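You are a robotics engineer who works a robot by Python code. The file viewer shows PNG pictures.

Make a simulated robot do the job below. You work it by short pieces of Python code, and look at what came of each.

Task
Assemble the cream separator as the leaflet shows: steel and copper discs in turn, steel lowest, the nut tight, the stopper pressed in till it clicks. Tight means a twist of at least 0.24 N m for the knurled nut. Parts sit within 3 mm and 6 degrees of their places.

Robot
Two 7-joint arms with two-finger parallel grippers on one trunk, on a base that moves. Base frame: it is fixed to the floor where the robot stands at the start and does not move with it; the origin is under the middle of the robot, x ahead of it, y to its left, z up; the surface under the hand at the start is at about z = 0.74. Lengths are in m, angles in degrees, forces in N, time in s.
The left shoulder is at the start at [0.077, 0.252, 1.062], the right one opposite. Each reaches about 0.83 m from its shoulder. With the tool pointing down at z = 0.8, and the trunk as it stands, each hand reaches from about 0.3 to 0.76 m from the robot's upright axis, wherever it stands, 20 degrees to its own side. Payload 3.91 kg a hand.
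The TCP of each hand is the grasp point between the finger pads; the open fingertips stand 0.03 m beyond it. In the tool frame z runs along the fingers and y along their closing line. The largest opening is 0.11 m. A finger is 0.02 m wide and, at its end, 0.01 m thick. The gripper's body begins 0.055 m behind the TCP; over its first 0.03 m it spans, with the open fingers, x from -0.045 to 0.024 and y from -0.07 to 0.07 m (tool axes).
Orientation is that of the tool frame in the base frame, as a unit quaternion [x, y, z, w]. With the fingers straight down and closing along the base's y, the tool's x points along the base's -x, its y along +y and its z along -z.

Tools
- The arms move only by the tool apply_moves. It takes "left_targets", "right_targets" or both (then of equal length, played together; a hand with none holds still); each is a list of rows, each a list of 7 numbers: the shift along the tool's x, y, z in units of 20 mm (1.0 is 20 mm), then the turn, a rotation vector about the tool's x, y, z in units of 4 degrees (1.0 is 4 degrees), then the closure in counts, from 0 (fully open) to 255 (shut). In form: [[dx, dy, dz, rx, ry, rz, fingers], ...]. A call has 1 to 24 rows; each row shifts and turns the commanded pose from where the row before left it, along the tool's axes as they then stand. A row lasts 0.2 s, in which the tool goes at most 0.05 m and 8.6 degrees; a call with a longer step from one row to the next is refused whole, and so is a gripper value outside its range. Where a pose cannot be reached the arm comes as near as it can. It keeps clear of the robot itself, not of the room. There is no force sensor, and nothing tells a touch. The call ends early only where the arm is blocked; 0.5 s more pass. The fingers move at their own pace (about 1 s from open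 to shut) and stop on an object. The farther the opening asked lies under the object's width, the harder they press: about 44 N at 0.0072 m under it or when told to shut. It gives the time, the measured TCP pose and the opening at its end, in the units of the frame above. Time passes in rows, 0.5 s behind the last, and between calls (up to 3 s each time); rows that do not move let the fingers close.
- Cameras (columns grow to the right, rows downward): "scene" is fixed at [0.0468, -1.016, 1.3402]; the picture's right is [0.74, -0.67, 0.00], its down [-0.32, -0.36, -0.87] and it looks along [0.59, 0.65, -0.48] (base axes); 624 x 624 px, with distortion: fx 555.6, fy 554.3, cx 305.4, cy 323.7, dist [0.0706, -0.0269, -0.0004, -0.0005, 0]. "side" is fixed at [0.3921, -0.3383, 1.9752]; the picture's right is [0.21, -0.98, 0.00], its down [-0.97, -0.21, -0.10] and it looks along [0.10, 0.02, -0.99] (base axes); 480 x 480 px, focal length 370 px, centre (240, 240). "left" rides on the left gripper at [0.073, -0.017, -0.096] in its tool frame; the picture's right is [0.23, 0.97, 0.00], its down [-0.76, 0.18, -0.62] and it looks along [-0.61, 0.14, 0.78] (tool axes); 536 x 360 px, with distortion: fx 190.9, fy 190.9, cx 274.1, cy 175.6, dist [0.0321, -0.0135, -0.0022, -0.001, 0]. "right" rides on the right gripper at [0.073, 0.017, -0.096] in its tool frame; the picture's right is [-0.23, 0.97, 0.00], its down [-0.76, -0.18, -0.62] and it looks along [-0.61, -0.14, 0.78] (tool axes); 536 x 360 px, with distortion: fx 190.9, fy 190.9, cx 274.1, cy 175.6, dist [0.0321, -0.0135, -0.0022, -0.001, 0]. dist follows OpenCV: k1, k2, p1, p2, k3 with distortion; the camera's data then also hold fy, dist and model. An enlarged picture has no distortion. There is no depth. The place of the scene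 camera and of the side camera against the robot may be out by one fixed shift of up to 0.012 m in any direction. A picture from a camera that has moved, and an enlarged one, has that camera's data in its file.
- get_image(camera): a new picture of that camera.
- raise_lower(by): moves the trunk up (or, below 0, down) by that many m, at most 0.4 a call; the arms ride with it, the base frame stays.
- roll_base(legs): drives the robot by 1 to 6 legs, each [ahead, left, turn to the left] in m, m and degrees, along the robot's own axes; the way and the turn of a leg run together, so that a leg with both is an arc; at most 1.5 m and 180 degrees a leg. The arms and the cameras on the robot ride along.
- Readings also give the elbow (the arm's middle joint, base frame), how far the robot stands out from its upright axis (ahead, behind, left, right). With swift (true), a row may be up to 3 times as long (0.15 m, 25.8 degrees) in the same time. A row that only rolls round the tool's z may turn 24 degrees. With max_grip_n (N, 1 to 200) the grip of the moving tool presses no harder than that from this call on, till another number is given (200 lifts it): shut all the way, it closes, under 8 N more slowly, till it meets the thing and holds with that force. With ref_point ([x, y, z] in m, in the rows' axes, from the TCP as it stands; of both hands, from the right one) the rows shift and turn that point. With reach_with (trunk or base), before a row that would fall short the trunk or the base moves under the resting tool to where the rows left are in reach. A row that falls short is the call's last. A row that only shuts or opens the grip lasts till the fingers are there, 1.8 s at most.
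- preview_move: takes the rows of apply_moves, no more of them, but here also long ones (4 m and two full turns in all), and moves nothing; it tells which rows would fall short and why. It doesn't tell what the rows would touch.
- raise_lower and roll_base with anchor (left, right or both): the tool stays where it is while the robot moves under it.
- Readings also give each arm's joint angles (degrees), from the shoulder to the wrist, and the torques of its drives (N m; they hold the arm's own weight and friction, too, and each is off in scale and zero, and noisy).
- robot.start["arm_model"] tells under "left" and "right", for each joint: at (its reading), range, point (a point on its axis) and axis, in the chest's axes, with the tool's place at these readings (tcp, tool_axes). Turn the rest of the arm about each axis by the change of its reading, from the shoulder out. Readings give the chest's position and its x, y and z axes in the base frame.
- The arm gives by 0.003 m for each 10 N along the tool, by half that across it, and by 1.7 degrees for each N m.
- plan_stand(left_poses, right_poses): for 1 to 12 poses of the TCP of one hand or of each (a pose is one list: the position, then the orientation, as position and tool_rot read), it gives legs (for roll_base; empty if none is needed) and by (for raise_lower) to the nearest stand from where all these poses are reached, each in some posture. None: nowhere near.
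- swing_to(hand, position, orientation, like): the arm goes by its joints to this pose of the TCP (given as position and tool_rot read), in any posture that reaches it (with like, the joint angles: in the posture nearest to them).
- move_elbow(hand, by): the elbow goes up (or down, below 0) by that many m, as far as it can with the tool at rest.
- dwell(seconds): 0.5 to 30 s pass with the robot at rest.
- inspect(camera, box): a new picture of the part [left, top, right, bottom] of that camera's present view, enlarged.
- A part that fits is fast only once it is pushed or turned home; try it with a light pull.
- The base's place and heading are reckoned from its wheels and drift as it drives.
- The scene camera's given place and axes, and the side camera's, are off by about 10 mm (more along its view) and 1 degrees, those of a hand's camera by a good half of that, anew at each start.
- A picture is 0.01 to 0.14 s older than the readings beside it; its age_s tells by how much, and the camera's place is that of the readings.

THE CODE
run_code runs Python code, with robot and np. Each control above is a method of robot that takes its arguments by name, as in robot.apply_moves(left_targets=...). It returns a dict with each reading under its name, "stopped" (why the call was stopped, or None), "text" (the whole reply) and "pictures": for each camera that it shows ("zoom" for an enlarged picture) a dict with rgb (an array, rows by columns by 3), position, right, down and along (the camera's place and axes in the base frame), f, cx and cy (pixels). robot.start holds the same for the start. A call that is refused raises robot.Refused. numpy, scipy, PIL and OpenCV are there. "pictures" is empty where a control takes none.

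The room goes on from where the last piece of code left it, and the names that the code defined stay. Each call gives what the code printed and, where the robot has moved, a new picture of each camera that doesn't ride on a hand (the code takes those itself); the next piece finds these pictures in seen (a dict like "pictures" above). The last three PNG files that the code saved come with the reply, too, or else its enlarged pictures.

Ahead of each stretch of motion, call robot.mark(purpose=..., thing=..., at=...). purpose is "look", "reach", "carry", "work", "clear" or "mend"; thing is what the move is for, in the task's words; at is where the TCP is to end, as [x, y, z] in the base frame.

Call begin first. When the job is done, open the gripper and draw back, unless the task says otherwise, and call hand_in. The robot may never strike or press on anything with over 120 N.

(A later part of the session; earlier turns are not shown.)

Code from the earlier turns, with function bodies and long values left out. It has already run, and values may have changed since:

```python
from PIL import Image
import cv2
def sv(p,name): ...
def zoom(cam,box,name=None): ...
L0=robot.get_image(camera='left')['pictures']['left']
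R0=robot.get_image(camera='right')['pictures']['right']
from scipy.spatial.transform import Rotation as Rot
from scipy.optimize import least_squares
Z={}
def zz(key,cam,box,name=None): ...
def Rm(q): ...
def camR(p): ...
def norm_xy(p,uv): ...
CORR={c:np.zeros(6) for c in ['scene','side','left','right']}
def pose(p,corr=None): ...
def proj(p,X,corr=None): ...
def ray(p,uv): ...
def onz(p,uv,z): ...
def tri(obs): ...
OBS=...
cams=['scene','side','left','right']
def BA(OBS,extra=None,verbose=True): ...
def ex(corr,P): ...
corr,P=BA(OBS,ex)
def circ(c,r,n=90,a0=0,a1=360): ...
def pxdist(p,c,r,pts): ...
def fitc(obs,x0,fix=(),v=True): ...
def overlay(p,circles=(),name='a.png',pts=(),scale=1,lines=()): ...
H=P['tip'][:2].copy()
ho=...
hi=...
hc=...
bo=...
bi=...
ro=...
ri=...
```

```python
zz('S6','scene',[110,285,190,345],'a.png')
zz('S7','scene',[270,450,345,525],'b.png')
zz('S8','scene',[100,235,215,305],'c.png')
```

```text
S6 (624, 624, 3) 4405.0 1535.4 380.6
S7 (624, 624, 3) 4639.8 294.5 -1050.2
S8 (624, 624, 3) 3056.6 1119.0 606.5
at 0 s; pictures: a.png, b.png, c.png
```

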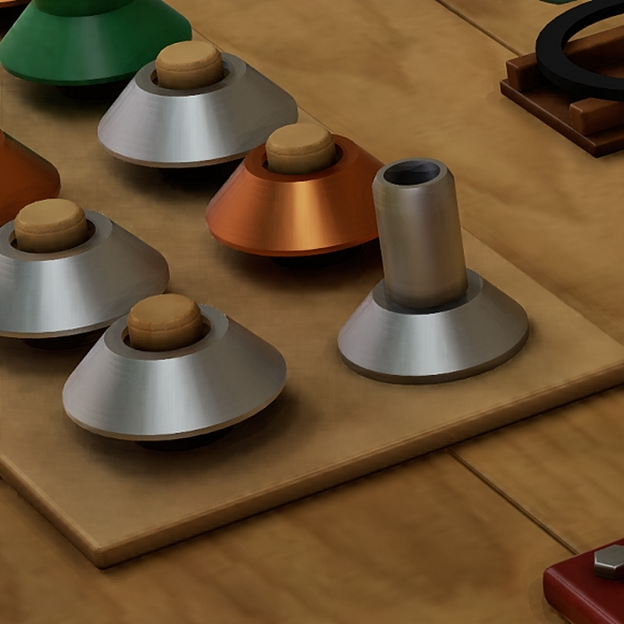

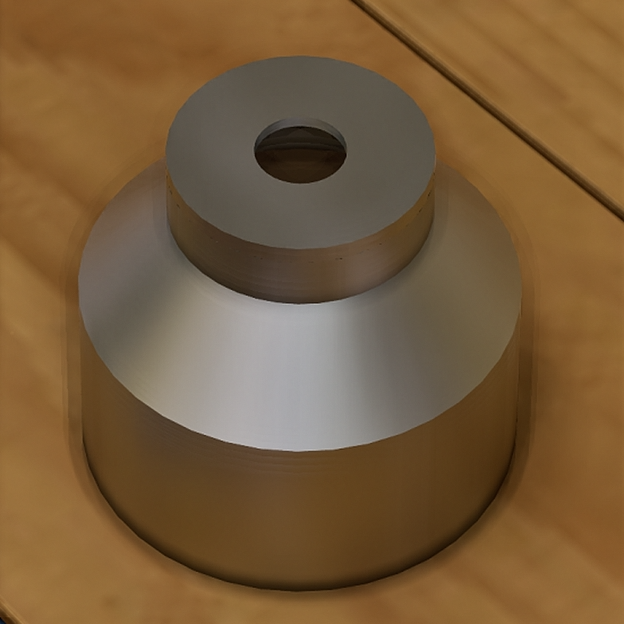

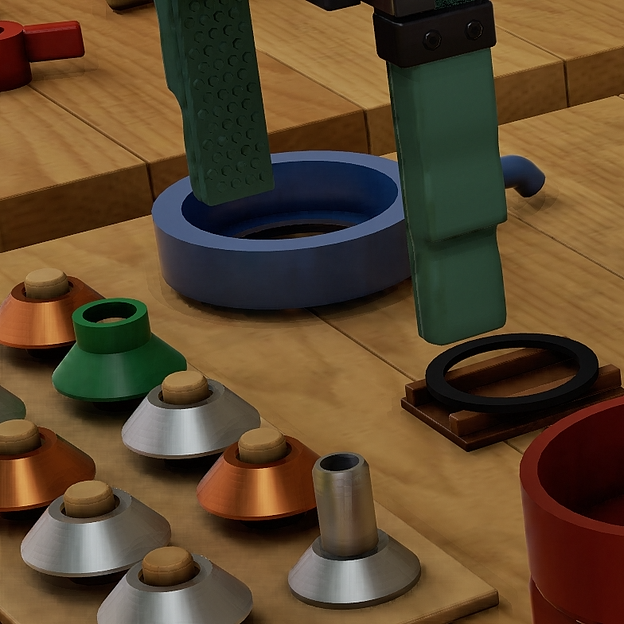

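```python
n1=P['n1']
print('disc rim top edge'); d_r=fitc([('S6',[(63,392),(286,368),(175,435),(110,428)]),('T1',[(342,383),(406,383),(374,351),(374,416)])],[*n1[:2],0.766,0.029])
print('disc rim lower edge'); fitc([('S6',[(175,441),(110,434)])],d_r,fix=(0,1,3))
print('disc top outer'); d_t=fitc([('S6',[(104,337),(228,323),(166,360)]),('T1',[(351,383),(387,383),(369,365),(369,400)])],[*n1[:2],0.78,0.016])
print('disc hole'); d_h=fitc([('S6',[(121,335),(210,325),(166,352)]),('T1',[(357,383),(381,383),(369,371),(369,394)])],[*n1[:2],0.78,0.011])
D=P['dist']
print('dist rim'); di_r=fitc([('S6',[(337,343),(528,322),(432,376)]),('T1',[(370,306),(427,306),(398,278),(398,333)])],[*D[:2],0.755,0.026])
print('dist tube top in'); di_i=fitc([('S6',[(384,175),(440,169),(412,159),(412,186)])],[*D,0.0075],fix=(2,))
print('dist tube outer');  fitc([('S6',[(372,185),(455,177)])],[*di_i[:2],0.80,0.011],fix=(0,1,2))
print('dist cone top');  fitc([('S6',[(372,292),(482,281),(428,314)])],[*di_r[:2],0.77,0.015],fix=(0,1))
hd=P['hood']
print('hood top'); h_t=fitc([('S7',[(165,152),(436,152),(301,55),(301,249)]),('T4',[(166,320),(217,320),(191,295),(191,346)])],[*hd,0.022])
print('hood hole'); fitc([('S7',[(254,150),(347,150),(301,117),(301,183)])],[*h_t[:3],0.008],fix=(2,))
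print('hood neck base'); fitc([('S7',[(301,303)])],h_t-[0,0,0.012,0],fix=(0,1,3))
print('hood shoulder'); h_s=fitc([('S7',[(79,290),(523,290),(301,451)])],[*h_t[:2],0.775,0.037],fix=(0,1))
print('hood bottom'); fitc([('S7',[(301,591)])],h_s-[0,0,0.03,0],fix=(0,1,3))
print('green top'); g_t=fitc([('S8',[(72,314),(148,309),(110,298),(110,327)]),('T1',[(131,243),(170,243),(150,223),(150,262)]),('L2',[(303,207),(340,207),(321,189),(322,226)])],[0.528,0.226,0.79,0.016])
print('green rim'); g_r=fitc([('S8',[(52,378),(186,365),(120,402)]),('T1',[(194,250),(163,279)]),('L2',[(281,205),(349,195),(320,164),(310,235)])],[0.528,0.226,0.765,0.029])
print('nut top'); nu=fitc([('S3',[(111,313),(184,311),(147,296),(147,330)]),('T3',[(111,316),(159,316),(135,292),(135,339)])],[*P['nut'],0.016])
print('nut bottom'); fitc([('S3',[(147,356)])],nu-[0,0,0.012,0],fix=(0,1,3))
print('chamber top'); ch=fitc([('S3',[(176,140),(414,137),(295,89),(295,189)]),('T3',[(45,120),(213,120),(129,38),(129,201)])],[0.9,-0.16,0.79,0.055])
print('chamber in'); fitc([('S3',[(188,140),(401,137),(295,94),(295,183)]),('T3',[(54,120),(204,120),(129,47),(129,192)])],ch)
print('chamber bot'); fitc([('S3',[(295,282)])],ch-[0,0,0.04,0],fix=(0,1,3))
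print('chamber floor hole',onz(Z['T3'],(130,137),0.76),onz(Z['T3'],(130,137),0.77))
print('float'); fl=fitc([('S4',[(118,150),(261,148),(190,105),(190,193)]),('T4',[(46,97),(149,97),(98,46),(98,148)])],[*P['float'][:2],0.75,0.045])
print('float knob'); fitc([('S4',[(178,127),(202,127),(189,120),(189,134)])],[*P['float'],0.007],fix=(2,))
print('yellow top'); ye=fitc([('S4',[(336,335),(593,360),(452,257),(470,442)]),('T4',[(285,188),(434,188),(360,114),(360,262)])],[0.56,-0.7,0.78,0.063])
print('yellow in'); yi=fitc([('S4',[(363,338),(563,355),(455,274),(468,420)]),('T4',[(302,188),(417,188),(360,131),(360,246)])],ye-[0,0,0,.012])
print('yellow bot'); fitc([('S4',[(470,483)])],ye-[0,0,0.03,0],fix=(0,1,3))
print('yellow hole'); fitc([('S4',[(380,372),(450,326),(535,400)]),('T4',[(306,190),(393,190),(350,146),(350,234)])],[*ye[:2],0.75,0.04],fix=(0,1))
print('blue top'); bl=fitc([('S8',[(152,208),(290,151),(290,252)]),('L3',[(349,150),(487,125),(425,81),(460,158)]),('T5',[(100,210),(154,265)])],[0.66,0.32,0.78,0.063])
print('blue bot'); fitc([('S8',[(290,310)])],bl-[0,0,0.03,0],fix=(0,1,3))
print('tank top'); tk=fitc([('S5',[(60,222),(547,210),(300,128),(300,301)]),('T5',[(223,130),(441,130),(332,24),(332,236)]),('L3',[(48,255),(256,258),(150,188),(155,330)])],[0.85,0.09,0.82,0.105])
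print('tank in'); fitc([('S5',[(72,222),(534,210),(300,133),(300,295)]),('T5',[(228,130),(436,130),(332,29),(332,231)])],tk)
print('tank knee'); fitc([('S5',[(86,330),(528,318),(305,401)])],tk-[0,0,0.04,0],fix=(0,1))
print('tank floor'); fitc([('T5',[(301,164),(405,164),(353,114),(353,213)]),('L3',[(114,218),(205,222),(160,250)])],[*tk[:2],0.755,0.05])
print('stopper head'); fitc([('S3',[(317,290),(377,289)]),('T3',[(343,384),(379,384),(361,366),(361,402)])],[*P['stop'][:2],0.85,0.011],fix=(2,))
```

```text
disc rim top edge
[0.4495 0.01   0.7648 0.0289] rms 1.41
disc rim lower edge
[0.4495 0.01   0.7626 0.0289] rms 2.49
disc top outer
[0.4492 0.0101 0.7795 0.016 ] rms 0.23
disc hole
[0.4491 0.0101 0.7796 0.0114] rms 0.86
dist rim
[0.524  0.0084 0.754  0.026 ] rms 0.55
dist tube top in
[0.5245 0.0092 0.8029 0.0076] rms 1.06
dist tube outer
[0.5245 0.0092 0.8    0.0111] rms 0.24
dist cone top
[0.524  0.0084 0.7674 0.015 ] rms 0.08
hood top
[ 0.4205 -0.581   0.8011  0.0221] rms 0.35
hood hole
[ 0.4205 -0.581   0.8011  0.0076] rms 0.07
hood neck base
[ 0.4205 -0.581   0.7893  0.0221] rms 0.0
hood shoulder
[ 0.4205 -0.581   0.772   0.0369] rms 1.04
hood bottom
[ 0.4205 -0.581   0.7402  0.0369] rms 0.0
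green top
[0.527  0.2241 0.7949 0.0163] rms 1.02
green rim
[0.5285 0.2287 0.7625 0.0294] rms 0.93
nut top
[ 0.7693 -0.1954  0.7575  0.0169] rms 0.18
nut bottom
[ 0.7693 -0.1954  0.744   0.0169] rms 0.0
chamber top
[ 0.8905 -0.1659  0.8005  0.0582] rms 0.38
chamber in
[ 0.8903 -0.1659  0.8006 -0.0519] rms 0.35
chamber bot
[ 0.8905 -0.1659  0.7511  0.0582] rms 0.0
chamber floor hole [ 0.8947 -0.1634  0.76  ] [ 0.8906 -0.1649  0.77  ]
float
[ 0.6016 -0.4682  0.7493  0.047 ] rms 0.33
float knob
[ 0.6013 -0.4686  0.7661  0.0078] rms 0.12
yellow top
[ 0.5682 -0.708   0.7764  0.0664] rms 0.9
yellow in
[ 0.5674 -0.7081  0.7767  0.0517] rms 1.27
yellow bot
[ 0.5682 -0.708   0.7473  0.0664] rms 0.0
yellow hole
[ 0.5682 -0.708   0.7496  0.0403] rms 1.1
blue top
[0.6667 0.3271 0.7811 0.0663] rms 3.24
blue bot
[0.6667 0.3271 0.7509 0.0663] rms 0.0
tank top
[0.8474 0.0957 0.8396 0.1098] rms 0.73
tank in
[0.847  0.0955 0.84   0.1043] rms 0.46
tank knee
[0.8474 0.0957 0.7897 0.1016] rms 0.6
tank floor
[0.8485 0.0968 0.7555 0.0554] rms 0.36
stopper head
[ 0.7281 -0.3601  0.85    0.0119] rms 0.2
at 0 s; pictures: none, as the robot has not moved
```

```python
def Rdown(yaw,tilt=0):  # yaw 0: tool x=-X, y=+Y, z=-Z
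    return Rot.from_euler('z',yaw,degrees=True).as_matrix()@np.diag([-1.,1,-1])
def pq(p,yaw): return [float(v) for v in p]+[float(v) for v in Rot.from_matrix(Rdown(yaw)).as_quat()]
Rp=[pq((0.912,-0.324,0.84),0),pq((0.912,-0.324,0.92),0),pq((0.42,-0.58,0.81),0),pq((0.769,-0.195,0.775),0),pq((0.568,-0.65,0.79),0),pq((0.89,-0.22,0.81),0),pq((0.60,-0.468,0.78),0),pq((0.728,-0.36,0.86),0),pq((0.55,-0.208,0.9),0),pq((0.55,-0.208,1.2),0)]
Lp=[pq((0.666,0.121,0.785),0),pq((0.45,0.01,0.785),0),pq((0.45,0.30,0.785),0),pq((0.667,0.27,0.79),0),pq((0.847,0.096,0.79),0),pq((0.55,-0.208,0.89),0),pq((0.55,-0.208,1.08),0)]
for kw in [dict(right_poses=Rp),dict(left_poses=Lp),dict(left_poses=Lp,right_poses=Rp)]:
    try: print(robot.plan_stand(**kw)['text'])
    except robot.Refused as e: print('ref',e)
print('table edge',onz(Z['T4'],(0,350),0.742),onz(Z['T4'],(455,460),0.742),onz(Z['T1'],(0,392),0.745))
```

```text
legs: [[0.225, -0.15, 0.0], [0.0, 0.0, 15.0]]
by: 0.1
legs: [[0.225, -0.075, 0.0], [0.0, 0.0, -15.0]]
by: 0.1
legs: None
by: None
table edge [ 0.3587 -0.4302  0.742 ] [ 0.3517 -0.8469  0.742 ] [0.3695 0.3467 0.745 ]
at 0 s; pictures: scene, side
```

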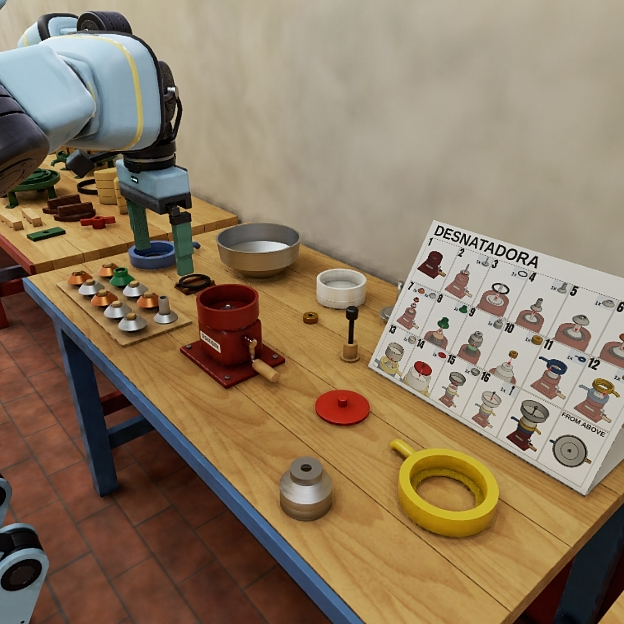

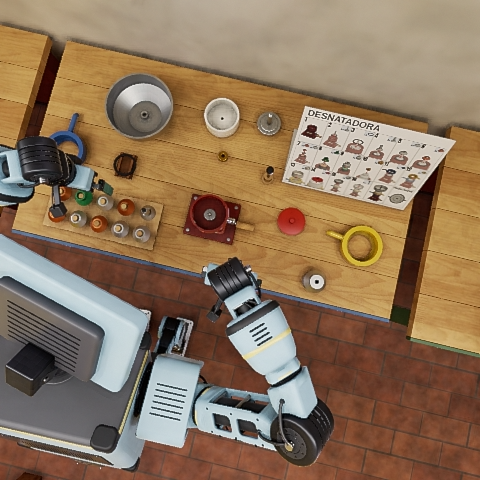

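```python
import time
def ps(stand,L=None,Rr=None):
    x,y,h=stand; Rz=Rot.from_euler('z',-h,degrees=True).as_matrix()
    def cv(l): return [pq(Rz@(np.array(p)-[x,y,0]),yaw-h) for p,yaw in l]
    kw={}
    if L: kw['left_poses']=cv(L)
    if Rr: kw['right_poses']=cv(Rr)
    try:
        r=robot.plan_stand(**kw); return r['legs'],r['by']
    except robot.Refused as e: return 'ref',str(e)
RP={'base':((0.912,-0.324,0.84),0),'baseup':((0.912,-0.324,0.90),0),'hood':((0.42,-0.58,0.81),0),'nut':((0.769,-0.195,0.775),0),'yel':((0.568,-0.65,0.79),0),'cham':((0.89,-0.22,0.81),0),'H':((0.55,-0.208,0.9),0),'Hup':((0.55,-0.208,1.2),0)}
LP={'ring':((0.666,0.121,0.785),0),'n1':((0.45,0.01,0.785),0),'n5':((0.45,0.30,0.785),0),'blue':((0.667,0.27,0.79),0),'tank':((0.847,0.096,0.79),0),'H':((0.55,-0.208,0.89),0),'Hup':((0.55,-0.208,1.08),0)}
t0=time.time()
st=(0.2,-0.15,0)
for k,v in RP.items(): print('R',k,ps(st,Rr=[v]))
for k,v in LP.items(): print('L',k,ps(st,L=[v]))
print(time.time()-t0)
```

```text
R base ([[0.15, 0.0, 0.0]], 0.0)
R baseup ([[0.15, 0.0, 0.0]], 0.0)
R hood ([], 0.1)
R nut ([[0.075, 0.0, 0.0]], 0.0)
R yel ([], 0.0)
R cham ([[0.15, 0.0, 0.0]], 0.0)
R H ([], 0.0)
R Hup ([], 0.1)
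L ring ([], 0.0)
L n1 ([], 0.1)
L n5 ([], 0.0)
L blue ([], 0.0)
L tank ([[0.075, 0.0, 0.0]], 0.0)
L H ([], 0.0)
L Hup ([], 0.0)
3.123286724090576
at 0 s; pictures: scene, side
```

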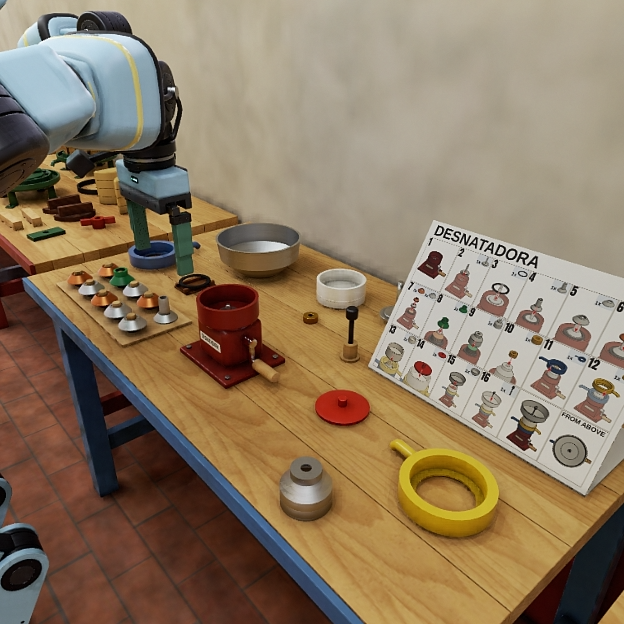

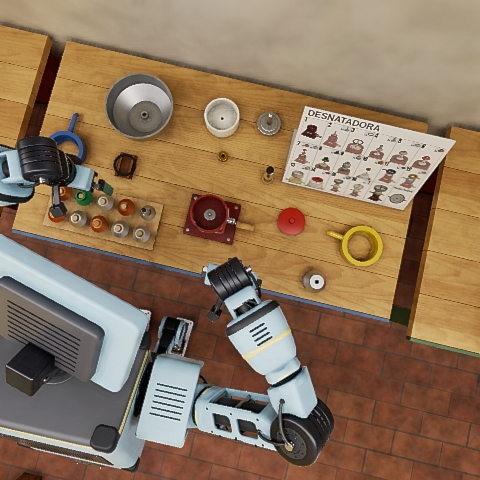

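```python
AM=robot.start['arm_model']
class Arm:
    def __init__(s,h):
        m=AM[h]; s.at=np.array(m['at']); s.rng=np.array(m['range']); s.pt=np.array(m['point']); s.ax=np.array(m['axis']); s.ax/=np.linalg.norm(s.ax,axis=1)[:,None]
        s.tcp=np.array(m['tcp']); U,_,Vt=np.linalg.svd(np.array(m['tool_axes']).T); s.Rt=U@Vt
        s.K=[np.array([[0,-a[2],a[1]],[a[2],0,-a[0]],[-a[1],a[0],0]]) for a in s.ax]
    def fk(s,q,full=False):
        R=np.eye(3);t=np.zeros(3);pts=[];axs=[]
        for i in range(7):
            pts.append(R@s.pt[i]+t);axs.append(R@s.ax[i])
            a=np.radians(q[i]-s.at[i]); Ri=np.eye(3)+np.sin(a)*s.K[i]+(1-np.cos(a))*s.K[i]@s.K[i]
            t=t+R@(s.pt[i]-Ri@s.pt[i]); R=R@Ri
        p=R@s.tcp+t
        if full: return p,R@s.Rt,np.array(pts),np.array(axs)
        return p,R@s.Rt
    def ik(s,p,R,q0,it=60,mar=2):
        q=np.array(q0,float)
        for _ in range(it):
            pp,RR,pts,axs=s.fk(q,True)
            e=np.concatenate([p-pp,0.2*Rot.from_matrix(R@RR.T).as_rotvec()])
            if np.linalg.norm(e)<2e-4: break
            J=np.vstack([np.cross(axs,pp-pts).T,0.2*axs.T])
            dq=np.degrees(J.T@np.linalg.solve(J@J.T+1e-4*np.eye(6),e)); m=np.abs(dq).max()
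            if m>15: dq*=15/m
            q=np.clip(q+dq,s.rng[:,0]+mar,s.rng[:,1]-mar)
        return q,np.linalg.norm(e)
ARM={h:Arm(h) for h in ['left','right']}
S=robot.start
def chest(S): return np.array(S['chest position']),np.array(S['chest axes']).T
cp,cR=chest(S)
for h in ARM:
    p,R,pts,axs=ARM[h].fk(S[h+'_joint angles'],True); print(h,cp+cR@p,S[h+'_position']); print(cp+pts@cR.T)
    print('sh-el',np.linalg.norm(pts[3]-pts[1]),'el-wr',np.linalg.norm(pts[5]-pts[3]),'wr-tcp',np.linalg.norm(p-pts[5]))
    q=np.array(S[h+'_joint angles']);
    for e in [2,10,20,30,40,60,90,120,144]:
        q[3]=e; pts=ARM[h].fk(q,True)[2]; print(e,round(np.linalg.norm(pts[5]-pts[1]),3),end='; ')
    print()
def rowto(h,S,p,R):
    p0=np.array(S[h+'_position']);R0=Rm(S[h+'_tool_rot'])
    return list(R0.T@(np.array(p)-p0)/0.02)+list(np.degrees(Rot.from_matrix(R0.T@R).as_rotvec())/4)+[0]
for p in [(0.569,-0.045,0.775),(0.712,-0.174,0.84),(0.69,-0.07,0.81),(0.35,-0.058,0.9),(0.35,-0.058,1.2)]:
    print(p,robot.preview_move(right_targets=[rowto('right',S,p,Rdown(0))])['text'])
```

```text
left [0.5264 0.0777 1.1056] [0.5263, 0.0786, 1.1054]
[[0.0779 0.1818 1.0626]
 [0.0779 0.2518 1.0626]
 [0.1656 0.2828 1.0989]
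 [0.3772 0.3269 1.1907]
 [0.4416 0.2573 1.2305]
 [0.5264 0.0779 1.2955]
 [0.5264 0.0779 1.2405]]
sh-el 0.3341358122501856 el-wr 0.30863032871501783 wr-tcp 0.18993243535768903
2 0.641; 10 0.643; 20 0.641; 30 0.634; 40 0.622; 60 0.584; 90 0.495; 120 0.373; 144 0.256; 
right [ 0.3822 -0.3214  1.0618] [0.3827, -0.3211, 1.0615]
[[ 0.0779 -0.1822  1.0626]
 [ 0.0779 -0.2522  1.0626]
 [ 0.0885 -0.3334  1.1198]
 [ 0.1411 -0.5139  1.2605]
 [ 0.2299 -0.4632  1.2704]
 [ 0.3821 -0.3212  1.2518]
 [ 0.3821 -0.3213  1.1969]]
sh-el 0.33412948116757124 el-wr 0.3086809019348886 wr-tcp 0.19001697292610467
2 0.641; 10 0.643; 20 0.641; 30 0.634; 40 0.622; 60 0.584; 90 0.495; 120 0.373; 144 0.256; 
(0.569, -0.045, 0.775) right hand would fall short: row 1 (row 1: joint 2 at its end (1 is at the shoulder); short by 0.136 m and 0.0 degrees; another posture of the arm reaches the last pose; with reach_with the robot looks for a place from which the rows are in reach)
(0.712, -0.174, 0.84) right hand would fall short: row 1 (row 1: joint 2 at its end (1 is at the shoulder); short by 0.125 m and 0.0 degrees; another posture of the arm reaches the last pose; with reach_with the robot looks for a place from which the rows are in reach)
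(0.69, -0.07, 0.81) right hand would fall short: row 1 (row 1: joint 2 at its end (1 is at the shoulder); short by 0.186 m and 0.0 degrees; another posture of the arm reaches the last pose; with reach_with the robot looks for a place from which the rows are in reach)
(0.35, -0.058, 0.9) right hand would fall short: row 1 (row 1: joint 2 at its end (1 is at the shoulder); short by 0.048 m and 0.0 degrees; another posture of the arm reaches the last pose; with reach_with the robot looks for a place from which the rows are in reach)
(0.35, -0.058, 1.2) right hand would fall short: row 1 (row 1: the arm would meet the robot's body; short by 0.096 m and 0.0 degrees; the last pose is in reach with the trunk moved by 0.1 m; with reach_with the robot looks for a place from which the rows are in reach)
at 0 s; pictures: scene, side
```

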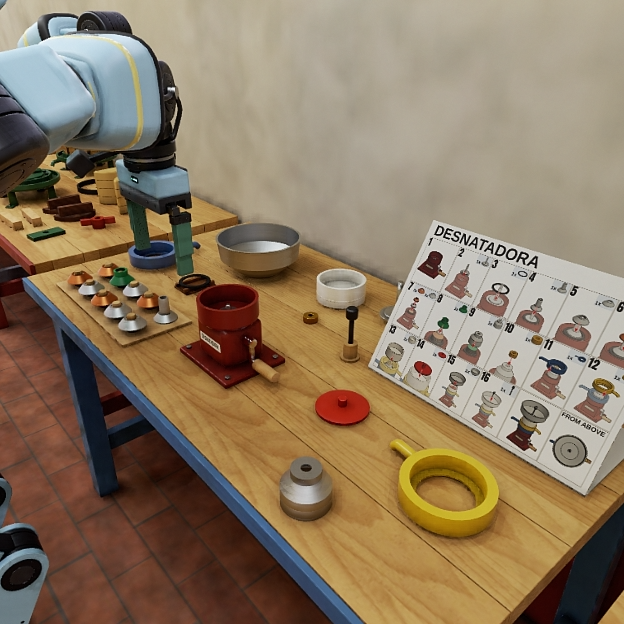

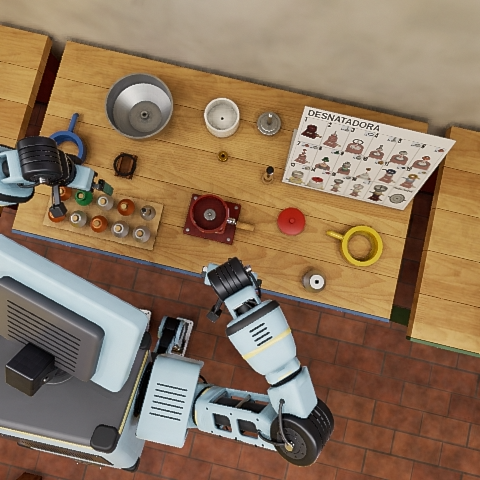

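```python
zz('Tb','side',[0,220,260,480],'a.png')
zz('Sb','scene',[0,280,344,624],'b.png')
for z in (0.1,0.2,0.3): print(z,onz(Z['Tb'],(330,185),z), onz(Z['Sb'],(85,490),z))
```

```text
Tb (480, 480, 3) 682.6 443.1 36.9
Sb (624, 624, 3) 1020.8 551.6 80.3
0.1 [ 0.0983 -0.086   0.1   ] [0.1979 0.191  0.1   ]
0.2 [ 0.114  -0.0996  0.2   ] [0.1857 0.0944 0.2   ]
0.3 [ 0.1298 -0.1132  0.3   ] [ 0.1736 -0.0022  0.3   ]
at 0 s; pictures: a.png, b.png
```

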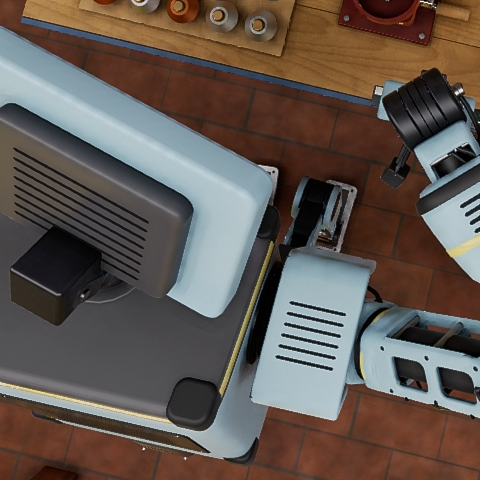

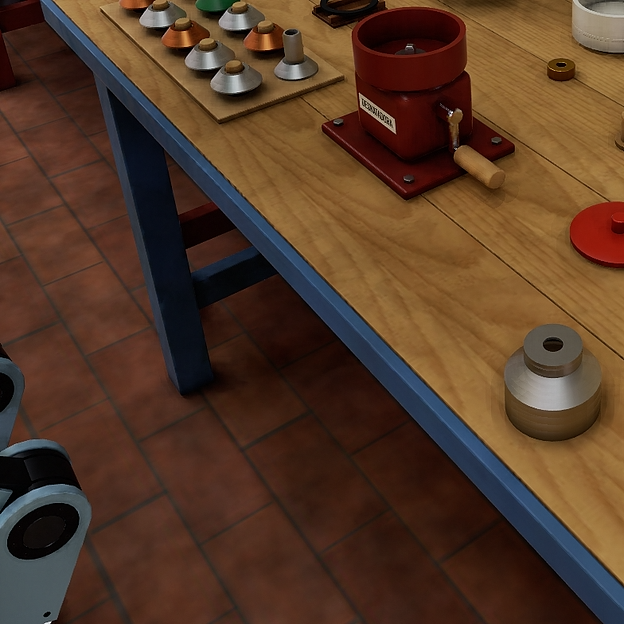

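```python
LOG=[]
def show(S,hands=('left','right')):
    if S.get('stopped'): print('STOPPED',S['stopped'])
    for h in hands:
        R=Rm(S[h+'_tool_rot']); yaw=np.degrees(np.arctan2(-R[0,1],R[1,1])); tilt=np.degrees(np.arccos(np.clip(-R[2,2],-1,1)))
        print(h,np.array(S[h+'_position']),'yaw %.1f tilt %.1f'%(yaw,tilt),'w',S[h+'_grip_width'],'q',S[h+'_joint angles'])
robot.mark(purpose='reach',thing='bowl base with spindle',at=[0.912,-0.324,0.85])
S=robot.raise_lower(by=0.1)
print(S['text'])
```

```text
t: 1.8
left_position: [0.5256, 0.0778, 1.2034]
left_tool_rot: [0.0, 1.0, -0.001, 0.0]
left_grip_width: 0.1099
left_joint angles: [129.6, 14.8, -72.0, 72.9, -81.1, 114.9, -117.5]
left_joint torques: [19.47, 0.15, 4.38, -1.3, 0.47, 0.3, 0.19]
left_elbow: [0.3715, 0.3125, 1.2622]
right_position: [0.3808, -0.3213, 1.1601]
right_tool_rot: [0.0, 1.0, 0.0, 0.001]
right_grip_width: 0.1101
right_joint angles: [12.0, 129.8, 28.1, 118.3, 129.6, -81.4, 39.6]
right_joint torques: [9.54, 8.44, 6.45, -5.58, 0.16, -0.01, 0.03]
right_elbow: [0.1297, -0.4989, 1.3757]
trunk travel left (down, up): [-0.425, 0.089]
robot x, y, heading: [0.0025, 0.0035, -0.2]
stands out: [0.576, 0.28, 0.386, 0.58]
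chest position: [0.0392, 0.0002, 1.1712]
chest axes: [[0.9125, 0.0, -0.4092], [0.0, 1.0, 0.0001], [0.4092, -0.0001, 0.9125]]
at 2 s; pictures: scene, side
```

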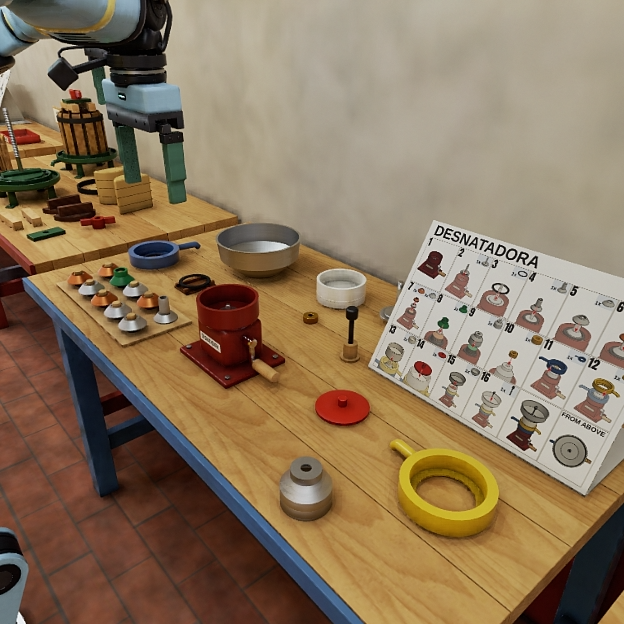

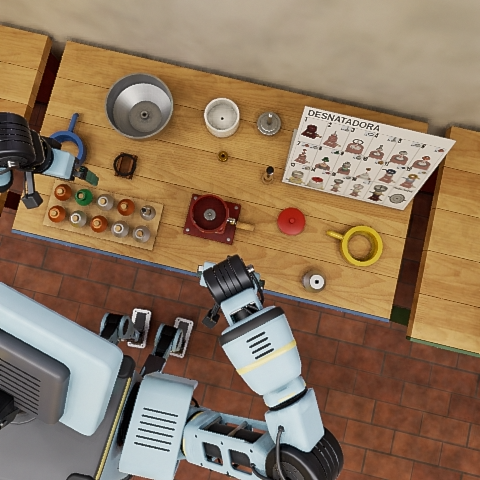

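```python
for h in ['left','right']:
    r=robot.get_image(camera=h); print(r.keys()); print(r['text'][:600])
    p=r['pictures'][h]
    R=Rm(S[h+'_tool_rot']); t=np.array(S[h+'_position'])
    print(h,R.T@(p['position']-t),(R.T@camR(p)).T)
    p=L0 if h=='left' else R0; S0=robot.start
    R=Rm(S0[h+'_tool_rot']); t=np.array(S0[h+'_position'])
    print(h,R.T@(p['position']-t),(R.T@camR(p)).T)
    sv(r['pictures'][h],'a.png' if h=='left' else 'b.png')
```

```text
dict_keys(['stopped', 'text', 'taken', 'pictures'])
taken
left [ 0.073  -0.0178 -0.0971] [[ 0.2284  0.9736 -0.0019]
 [-0.7609  0.1773 -0.6242]
 [-0.6074  0.1441  0.7812]]
left [ 0.0753 -0.0177 -0.0962] [[ 0.2262  0.9741  0.0016]
 [-0.7617  0.178  -0.623 ]
 [-0.6071  0.1397  0.7823]]
dict_keys(['stopped', 'text', 'taken', 'pictures'])
taken
right [ 0.0714  0.0165 -0.0966] [[-0.2291  0.9734 -0.002 ]
 [-0.7619 -0.1805 -0.622 ]
 [-0.6058 -0.141   0.783 ]]
right [ 0.0746  0.0158 -0.0962] [[-0.2269  0.9739  0.0002]
 [-0.7625 -0.1775 -0.6221]
 [-0.6058 -0.1413  0.7829]]
at 2 s; pictures: a.png, b.png
```

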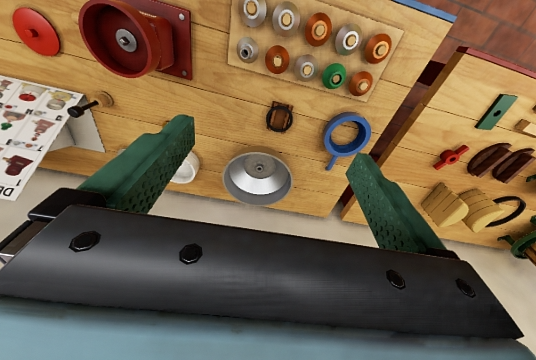

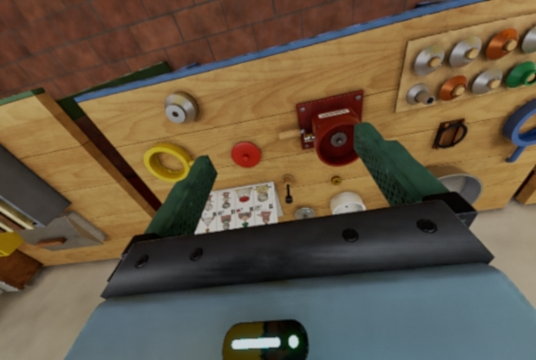

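```python
for i in range(3):
    print([robot.get_image(camera=h)['pictures'][h]['position'] for h in ['left','right']])
for i in range(3):
    S=robot.dwell(seconds=0.5); print(S['t'],S['left_position'],S['left_tool_rot'],S['right_position'],S['right_tool_rot'],S['chest position'],S['robot x, y, heading'])
    print([robot.get_image(camera=h)['pictures'][h]['position'] for h in ['left','right']])
```

```text
[array([0.4526, 0.0602, 1.3005]), array([ 0.3092, -0.3048,  1.2566])]
[array([0.4526, 0.0602, 1.3005]), array([ 0.3092, -0.3048,  1.2566])]
[array([0.4526, 0.0602, 1.3005]), array([ 0.3092, -0.3048,  1.2566])]
2.4 [0.5256, 0.0772, 1.2048] [0.0, 1.0, -0.001, 0.001] [0.3817, -0.3221, 1.1607] [0.0, 1.0, 0.0, 0.0] [0.0388, 0.0002, 1.1712] [0.0024, 0.0035, -0.2]
[array([0.4516, 0.0586, 1.3012]), array([ 0.3098, -0.304 ,  1.2571])]
2.9 [0.5254, 0.0772, 1.205] [0.0, 1.0, -0.001, 0.001] [0.3816, -0.3221, 1.1609] [0.0, 1.0, 0.0, 0.0] [0.0387, 0.0003, 1.1712] [0.0024, 0.0035, -0.2]
[array([0.4514, 0.0586, 1.3014]), array([ 0.3096, -0.304 ,  1.2573])]
3.4 [0.5254, 0.0772, 1.2051] [0.0, 1.0, -0.001, 0.001] [0.3815, -0.322, 1.161] [0.0, 1.0, 0.0, 0.0] [0.0387, 0.0003, 1.1712] [0.0024, 0.0035, -0.2]
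[array([0.4514, 0.0586, 1.3015]), array([ 0.3096, -0.304 ,  1.2574])]
at 3 s; pictures: scene, side
```

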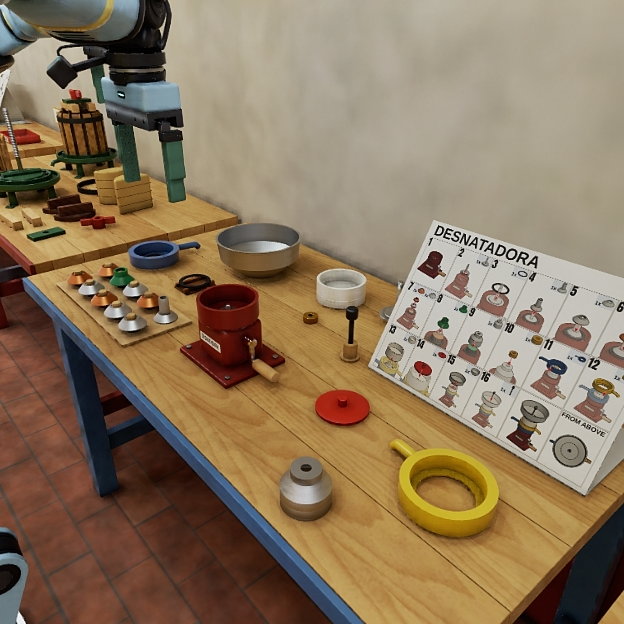

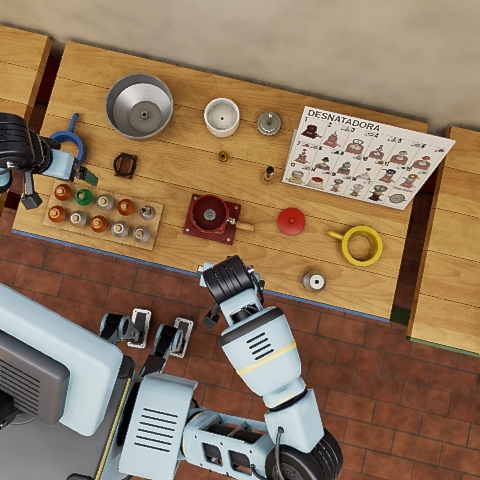

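```python
CP,CR=chest(S)
def toR(st,p): return Rot.from_euler('z',-st[2],degrees=True).as_matrix()@(np.array(p)-[st[0],st[1],0])
def sdist(st,h,p):
    w=toR(st,p)+[0,0,0.19]; sh=CP+CR@ARM[h].pt[1]; return np.linalg.norm(w-sh)
RT={'base':(0.912,-0.324,0.85),'hood':(0.42,-0.58,0.815),'hoodup':(0.43,-0.55,0.86),'nut':(0.769,-0.195,0.775),'yel':(0.568,-0.65,0.79),'cham':(0.835,-0.18,0.815),'H':(0.55,-0.208,0.96),'float':(0.6,-0.468,0.78)}
LT={'ring':(0.666,0.121,0.785),'n1':(0.45,0.01,0.83),'n2':(0.45,0.081,0.83),'n3':(0.45,0.155,0.83),'n4':(0.45,0.227,0.83),'blue':(0.667,0.27,0.79),'tankrim':(0.742,0.096,0.85),'H':(0.55,-0.208,0.9)}
out=[]
for x in np.arange(0.1,0.3,0.01):
  for y in np.arange(-0.35,0.0,0.01):
    for hd_ in range(-10,31,2):
        st=(x,y,hd_); d=[sdist(st,'right',p) for p in RT.values()]+[sdist(st,'left',p) for p in LT.values()]
        m=min((0.64-max(d))*2,min(d)-0.27); out.append((m,st,toR(st,(0.55,-0.208,0))[:2]))
out.sort(key=lambda t:-t[0])
for hd_ in range(0,31,4):
    o=[o for o in out if o[1][2]==hd_][0]; print(round(o[0],3),np.round(o[1],2),o[2])
```

```text
-0.035 [ 0.21 -0.06  0.  ] [ 0.34  -0.148]
-0.019 [ 0.2  -0.08  4.  ] [ 0.3402 -0.1521]
0.002 [ 0.2  -0.07  8.  ] [ 0.3274 -0.1854]
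0.008 [ 0.18 -0.09 12.  ] [ 0.3374 -0.1923]
0.012 [ 0.17 -0.1  16.  ] [ 0.3355 -0.2086]
0.008 [ 0.16 -0.11 20.  ] [ 0.333  -0.2255]
-0.01 [ 0.17 -0.13 24.  ] [ 0.3154 -0.2258]
-0.024 [ 0.17 -0.15 28.  ] [ 0.3083 -0.2296]
at 3 s; pictures: none, as the robot has not moved
```

```python
for k in ['scene','side']:
    Z[k]=dict(robot.start['pictures'][k]); Z[k]['cam']=k
for nm,a,b in [('TL',(434,220),(305,107)),('BL',(368,366),(283,181)),('BR',(586,494),(403,208))]:
    print(nm,tri([('scene',a),('side',b)]))
SA=(0.24,-0.146,8); SB=(0.14,-0.16,8)
def chestT(st,p,R):
    Rz=Rot.from_euler('z',-st[2],degrees=True).as_matrix()
    return CR.T@(toR(st,p)-CP), CR.T@Rz@R
def sols(st,h,p,yaw,n=40,seed=0):
    rs=np.random.RandomState(seed); a=ARM[h]; pc,Rc=chestT(st,p,Rdown(yaw)); out=[]
    for i in range(n):
        q,e=a.ik(pc,Rc,rs.uniform(a.rng[:,0],a.rng[:,1]),it=80)
        if e<5e-4:
            el=CP+CR@a.fk(q,True)[2][3]; out.append((np.min(np.minimum(q-a.rng[:,0],a.rng[:,1]-q)),q,el))
    out.sort(key=lambda t:-t[0]); return out
for nm,st,h,p in [('base',SA,'right',(0.912,-0.324,0.85)),('H',SB,'right',(0.55,-0.208,0.95)),('H',SB,'left',(0.55,-0.208,0.9)),('n2',SB,'left',(0.45,0.08,0.79))]:
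    print(nm,h)
    for m,q,el in sols(st,h,p,0)[:9]: print('  ',round(m),np.round(q),el.round(2))
```

```text
TL [ 0.8743 -0.4141  1.0085]
BL [ 0.7287 -0.411   0.7487]
BR [ 0.7286 -0.8282  0.7425]
base right
   27 [ 108.   27. -104.   55.  -85.   74. -145.] [ 0.36 -0.38  1.12]
   24 [  91.   25.  -63.   54. -116.   90. -148.] [ 0.35 -0.37  1.05]
   22 [ 88.  24. -56.  54.  57. -93.  30.] [ 0.35 -0.36  1.04]
   22 [  88.   24.  -56.   54. -122.   93. -150.] [ 0.35 -0.36  1.04]
   22 [ 88.  24. -56.  54.  57. -93.  30.] [ 0.35 -0.36  1.04]
   22 [ 88.  24. -55.  54.  57. -93.  30.] [ 0.35 -0.36  1.04]
   18 [ 85.  21. -46.  54.  49. -97.  28.] [ 0.34 -0.35  1.02]
   18 [ 84.  21. -46.  54.  49. -97.  28.] [ 0.34 -0.35  1.02]
   17 [ 119.   22. -130.   54.  -62.   63. -148.] [ 0.37 -0.36  1.17]
H right
   24 [109.  33. -89. 120. -94.  91. -86.] [ 0.35 -0.41  1.14]
   16 [100.  32. -78. 120. -99.  99. -87.] [ 0.35 -0.41  1.09]
   2 [  85.   28.  -62.  120. -107.  113.  -90.] [ 0.33 -0.38  1.03]
   2 [ 158.    8. -145.  120.  -56.   37. -101.] [ 0.31 -0.28  1.38]
   2 [  85.   28.  -62.  120. -107.  113.  -90.] [ 0.33 -0.38  1.03]
   2 [  85.   28.  -62.  120.   73. -113.   90.] [ 0.33 -0.38  1.03]
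   2 [  85.   28.  -62.  120. -107.  113.  -90.] [ 0.33 -0.38  1.03]
   2 [  85.   28.  -62.  120.   73. -113.   90.] [ 0.33 -0.38  1.03]
   2 [  85.   28.  -62.  120.   73. -113.   90.] [ 0.33 -0.38  1.03]
H left
   19 [  97.   -3.  -85.   89. -107.   96.  -98.] [0.37 0.2  1.07]
   17 [ 118.   -6. -107.   89.  -85.   73.  -95.] [0.39 0.19 1.18]
   10 [  88.   -5.  -75.   89. -117.  105. -101.] [0.36 0.19 1.03]
   9 [  86.   -6.  -74.   89. -119.  106. -102.] [0.35 0.19 1.02]
   8 [  85.   -6.  -73.   89.   60. -107.   77.] [0.35 0.19 1.01]
   2 [  79.   -8.  -66.   89. -129.  113. -107.] [0.33 0.18 0.99]
   2 [  79.   -8.  -66.   89. -129.  113. -107.] [0.33 0.18 0.99]
   2 [  79.   -8.  -66.   89. -129.  113. -107.] [0.33 0.18 0.99]
   2 [  79.   -8.  -66.   89.   51. -113.   73.] [0.33 0.18 0.99]
n2 left
   18 [ 78.  50. -86. 126.  57. -85.  69.] [0.25 0.49 1.02]
   17 [ 82.  50. -91. 127.  58. -82.  71.] [0.26 0.49 1.04]
   17 [ 116.   40. -130.  127. -115.   59.  -95.] [0.33 0.45 1.15]
   16 [  55.   45.  -60.  127. -131.   99. -121.] [0.2  0.47 0.95]
   12 [  48.   41.  -52.  127.   46. -103.   55.] [0.18 0.45 0.93]
   11 [  48.   41.  -51.  127.   46. -104.   55.] [0.18 0.45 0.93]
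   11 [  47.   41.  -50.  127.   45. -104.   54.] [0.18 0.45 0.93]
   2 [  37.   32.  -36.  127. -144.  113. -137.] [0.14 0.41 0.88]
   2 [ 127.   30. -145.  127. -113.   45.  -88.] [0.35 0.41 1.2 ]
at 3 s; pictures: none, as the robot has not moved
```

```python
zz('Lf1','left',[140,100,230,160]); zz('Lf2','left',[320,140,410,200]); zz('Rf1','right',[160,140,250,200]); zz('Rf2','right',[325,105,415,165])
def tile(keys,name,cols=2,scale=1):
    ims=[np.asarray((Z[k] if isinstance(k,str) else k)['rgb']).astype(np.uint8) for k in keys]
    hh=max(i.shape[0] for i in ims); ww=max(i.shape[1] for i in ims); rows=(len(ims)+cols-1)//cols
    out=np.zeros((rows*hh,cols*ww,3),np.uint8)
    for i,im in enumerate(ims): out[(i//cols)*hh:(i//cols)*hh+im.shape[0],(i%cols)*ww:(i%cols)*ww+im.shape[1]]=im
    Image.fromarray(out).save(name)
def bright(k,g=0.6):
    p=dict(Z[k] if isinstance(k,str) else k); p['rgb']=(255*(np.asarray(p['rgb'])/255.)**g).astype(np.uint8); return p
tile([bright(k) for k in ['Lf1','Lf2','Rf1','Rf2']],'a.png')
zz('Sf','scene',[100,110,204,214],'b.png')
```

```text
Lf1 (357, 536, 3) 1143.1 794.2 448.2
Lf2 (357, 536, 3) 1139.8 -270.4 211.7
Rf1 (357, 536, 3) 1139.8 676.6 211.7
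Rf2 (357, 536, 3) 1141.5 -300.0 418.3
Sf (624, 624, 3) 3368.1 1230.4 1282.4
at 3 s; pictures: a.png, b.png
```

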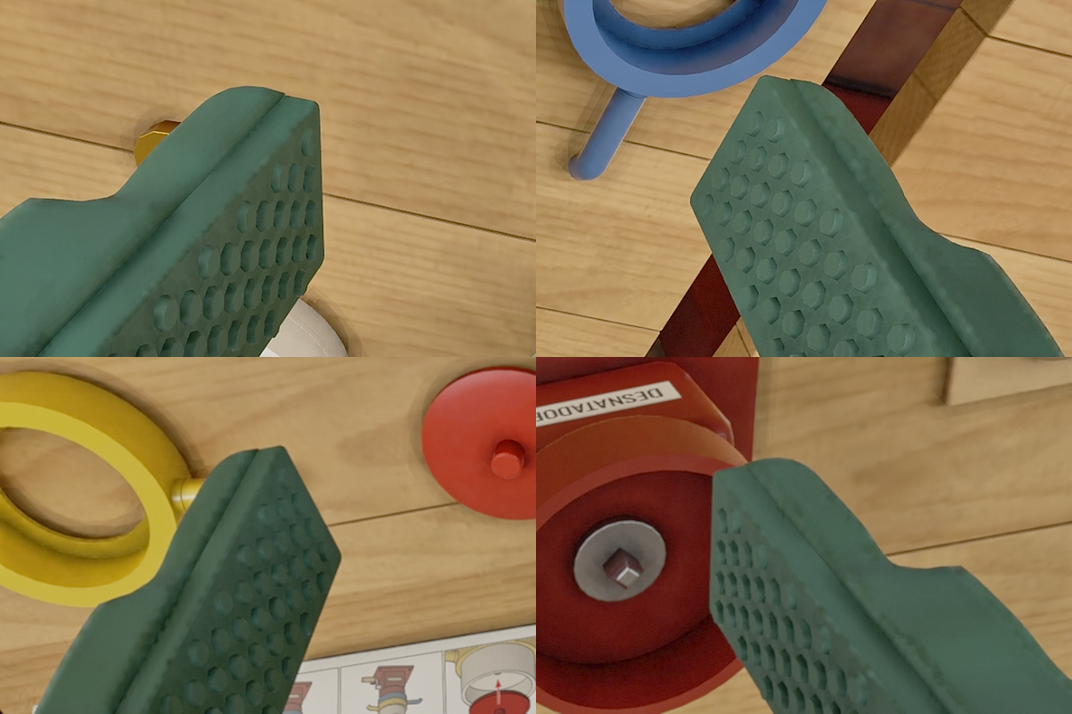

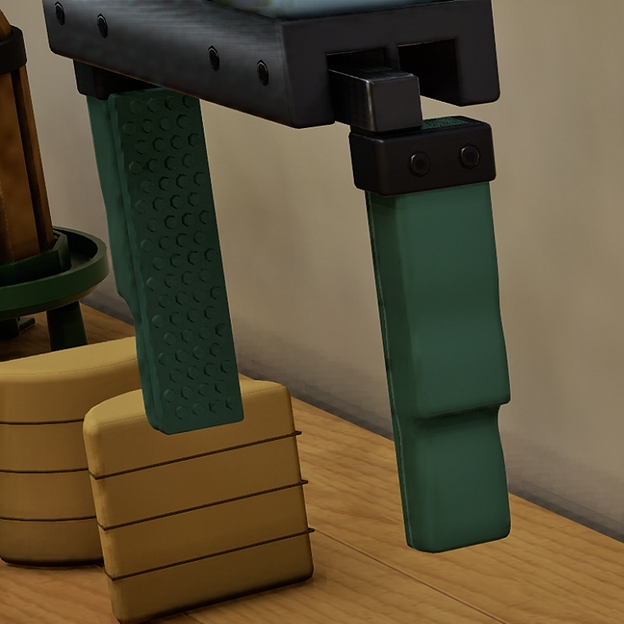

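```python
def nomR(h):
    sg=-1 if h=='left' else 1
    M=np.array([[-sg*0.2275,0.9738,0],[-0.7618,-sg*0.178,-0.6229],[-0.6066,-sg*0.1417,0.7823]]).T
    U,_,Vt=np.linalg.svd(M); return U@Vt
NOM={h:(nomR(h),np.array([0.073,0.017*(-1 if h=='left' else 1),-0.096])) for h in ['left','right']}
def intool(p):
    q=dict(p); R,t=NOM[p['cam']]; q['position']=t; q['right'],q['down'],q['along']=R.T; return q
FING={'left':[('Lf1',(318,102),(1,-1)),('Lf1',(323,258),(-1,-1)),('Lf2',(226,77),(1,1)),('Lf2',(154,201),(-1,1))],
      'right':[('Rf1',(284,91),(1,-1)),('Rf1',(341,200),(-1,-1)),('Rf2',(179,114),(1,1)),('Rf2',(175,251),(-1,1))]}
def fres(corr,a=0.0095,hs=('left','right')):
    r=[]
    for h in hs:
        for k,uv,(sx,sy) in FING[h]:
            r+=list((proj(intool(Z[k]),np.array([sx*a,sy*0.055,0.03]),corr)[0]-np.array(uv))/2.5)
    return r
def f(x):
    corr={'left':x[:6],'right':x[6:12]}
    return np.array(fres(corr,x[12])+list(x[0:3]/0.004)+list(x[3:6]/0.007)+list(x[6:9]/0.004)+list(x[9:12]/0.007))
s=least_squares(f,np.r_[np.zeros(12),0.0095],x_scale=0.001); print(s.x[:3]*1e3,np.degrees(s.x[3:6]),s.x[6:9]*1e3,np.degrees(s.x[9:12]),s.x[12]); print(s.fun.round(2))
# top-view reference tiles
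REF=[]
for v in range(30,330,100):
    for u in range(10,440,100):
        p=zoom('side',[u,v,min(u+120,480),v+120]); p['cam']='side'; REF.append(p)
Z['L20']=dict(robot.get_image(camera='left')['pictures']['left'],cam='left'); Z['R20']=dict(robot.get_image(camera='right')['pictures']['right'],cam='right')
zz('L21','left',[10,0,200,128]);zz('L22','left',[210,0,440,154]);zz('L23','left',[200,100,400,240]);zz('R21','right',[210,90,420,230]);zz('R22','right',[110,80,260,220]);zz('R23','right',[400,20,536,180])
X0,X1,Y0,Y1=0.33,1.0,-0.88,0.52
def ortho(p,z,res=0.001,box=None):
    x0,x1,y0,y1=box or (X0,X1,Y0,Y1)
    xs=np.arange(x0,x1,res); ys=np.arange(y0,y1,res); G=np.stack(np.meshgrid(xs,ys,indexing='ij'),-1).reshape(-1,2)
    G=np.c_[G,np.full(len(G),z)]; R,t=pose(p); Xc=(G-t)@R
    U=proj(p,G); bad=(Xc[:,2]<0.02)|(np.hypot(Xc[:,0],Xc[:,1])>1.9*Xc[:,2]); U[bad]=-100
    U=U.reshape(len(xs),len(ys),2).astype(np.float32)
    im=np.asarray(p['rgb']).astype(np.float32)
    o=cv2.remap(im,U[...,0],U[...,1],cv2.INTER_LINEAR)
    m=(U[...,0]>2)&(U[...,0]<im.shape[1]-3)&(U[...,1]>2)&(U[...,1]<im.shape[0]-3)
    return o,m
def mosaic(ps_,z):
    acc=0;n=0
    for p in ps_:
        o,m=ortho(p,z); acc=acc+o*m[...,None]; n=n+m
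    return acc/np.maximum(n,1)[...,None],n>0
ZT=0.7435
MO,MM=mosaic(REF,ZT)
Image.fromarray(MO[::-1,::-1].astype(np.uint8)).save('a.png')
o,m=mosaic([Z[k] for k in ['L21','L22','L23']],ZT); Image.fromarray(o[::-1,::-1].astype(np.uint8)).save('b.png')
```

```text
[-2.1069 -1.1748 14.0084] [ 0.0342 -0.1065 -0.2003] [-4.0134 -1.2699 -1.2304] [ 0.0334 -0.1158 -0.0007] 0.009340535753764105
[ 0.32  0.1  -0.14  0.16 -0.01  0.11 -0.26 -0.44 -0.27 -0.22  0.22  0.17 -0.06  0.11  0.04 -0.09 -0.53 -0.29  3.5   0.09 -0.27 -0.5  -1.   -0.32 -0.31  0.08
 -0.29 -0.  ]
L21 (357, 536, 3) 525.1 732.9 483.9
L22 (357, 536, 3) 450.1 150.2 405.6
L23 (357, 536, 3) 489.5 202.3 192.4
R21 (357, 536, 3) 490.5 164.5 217.6
R22 (357, 536, 3) 490.8 492.9 243.2
R23 (357, 536, 3) 424.8 -117.4 345.7
at 3 s; pictures: a.png, b.png
```

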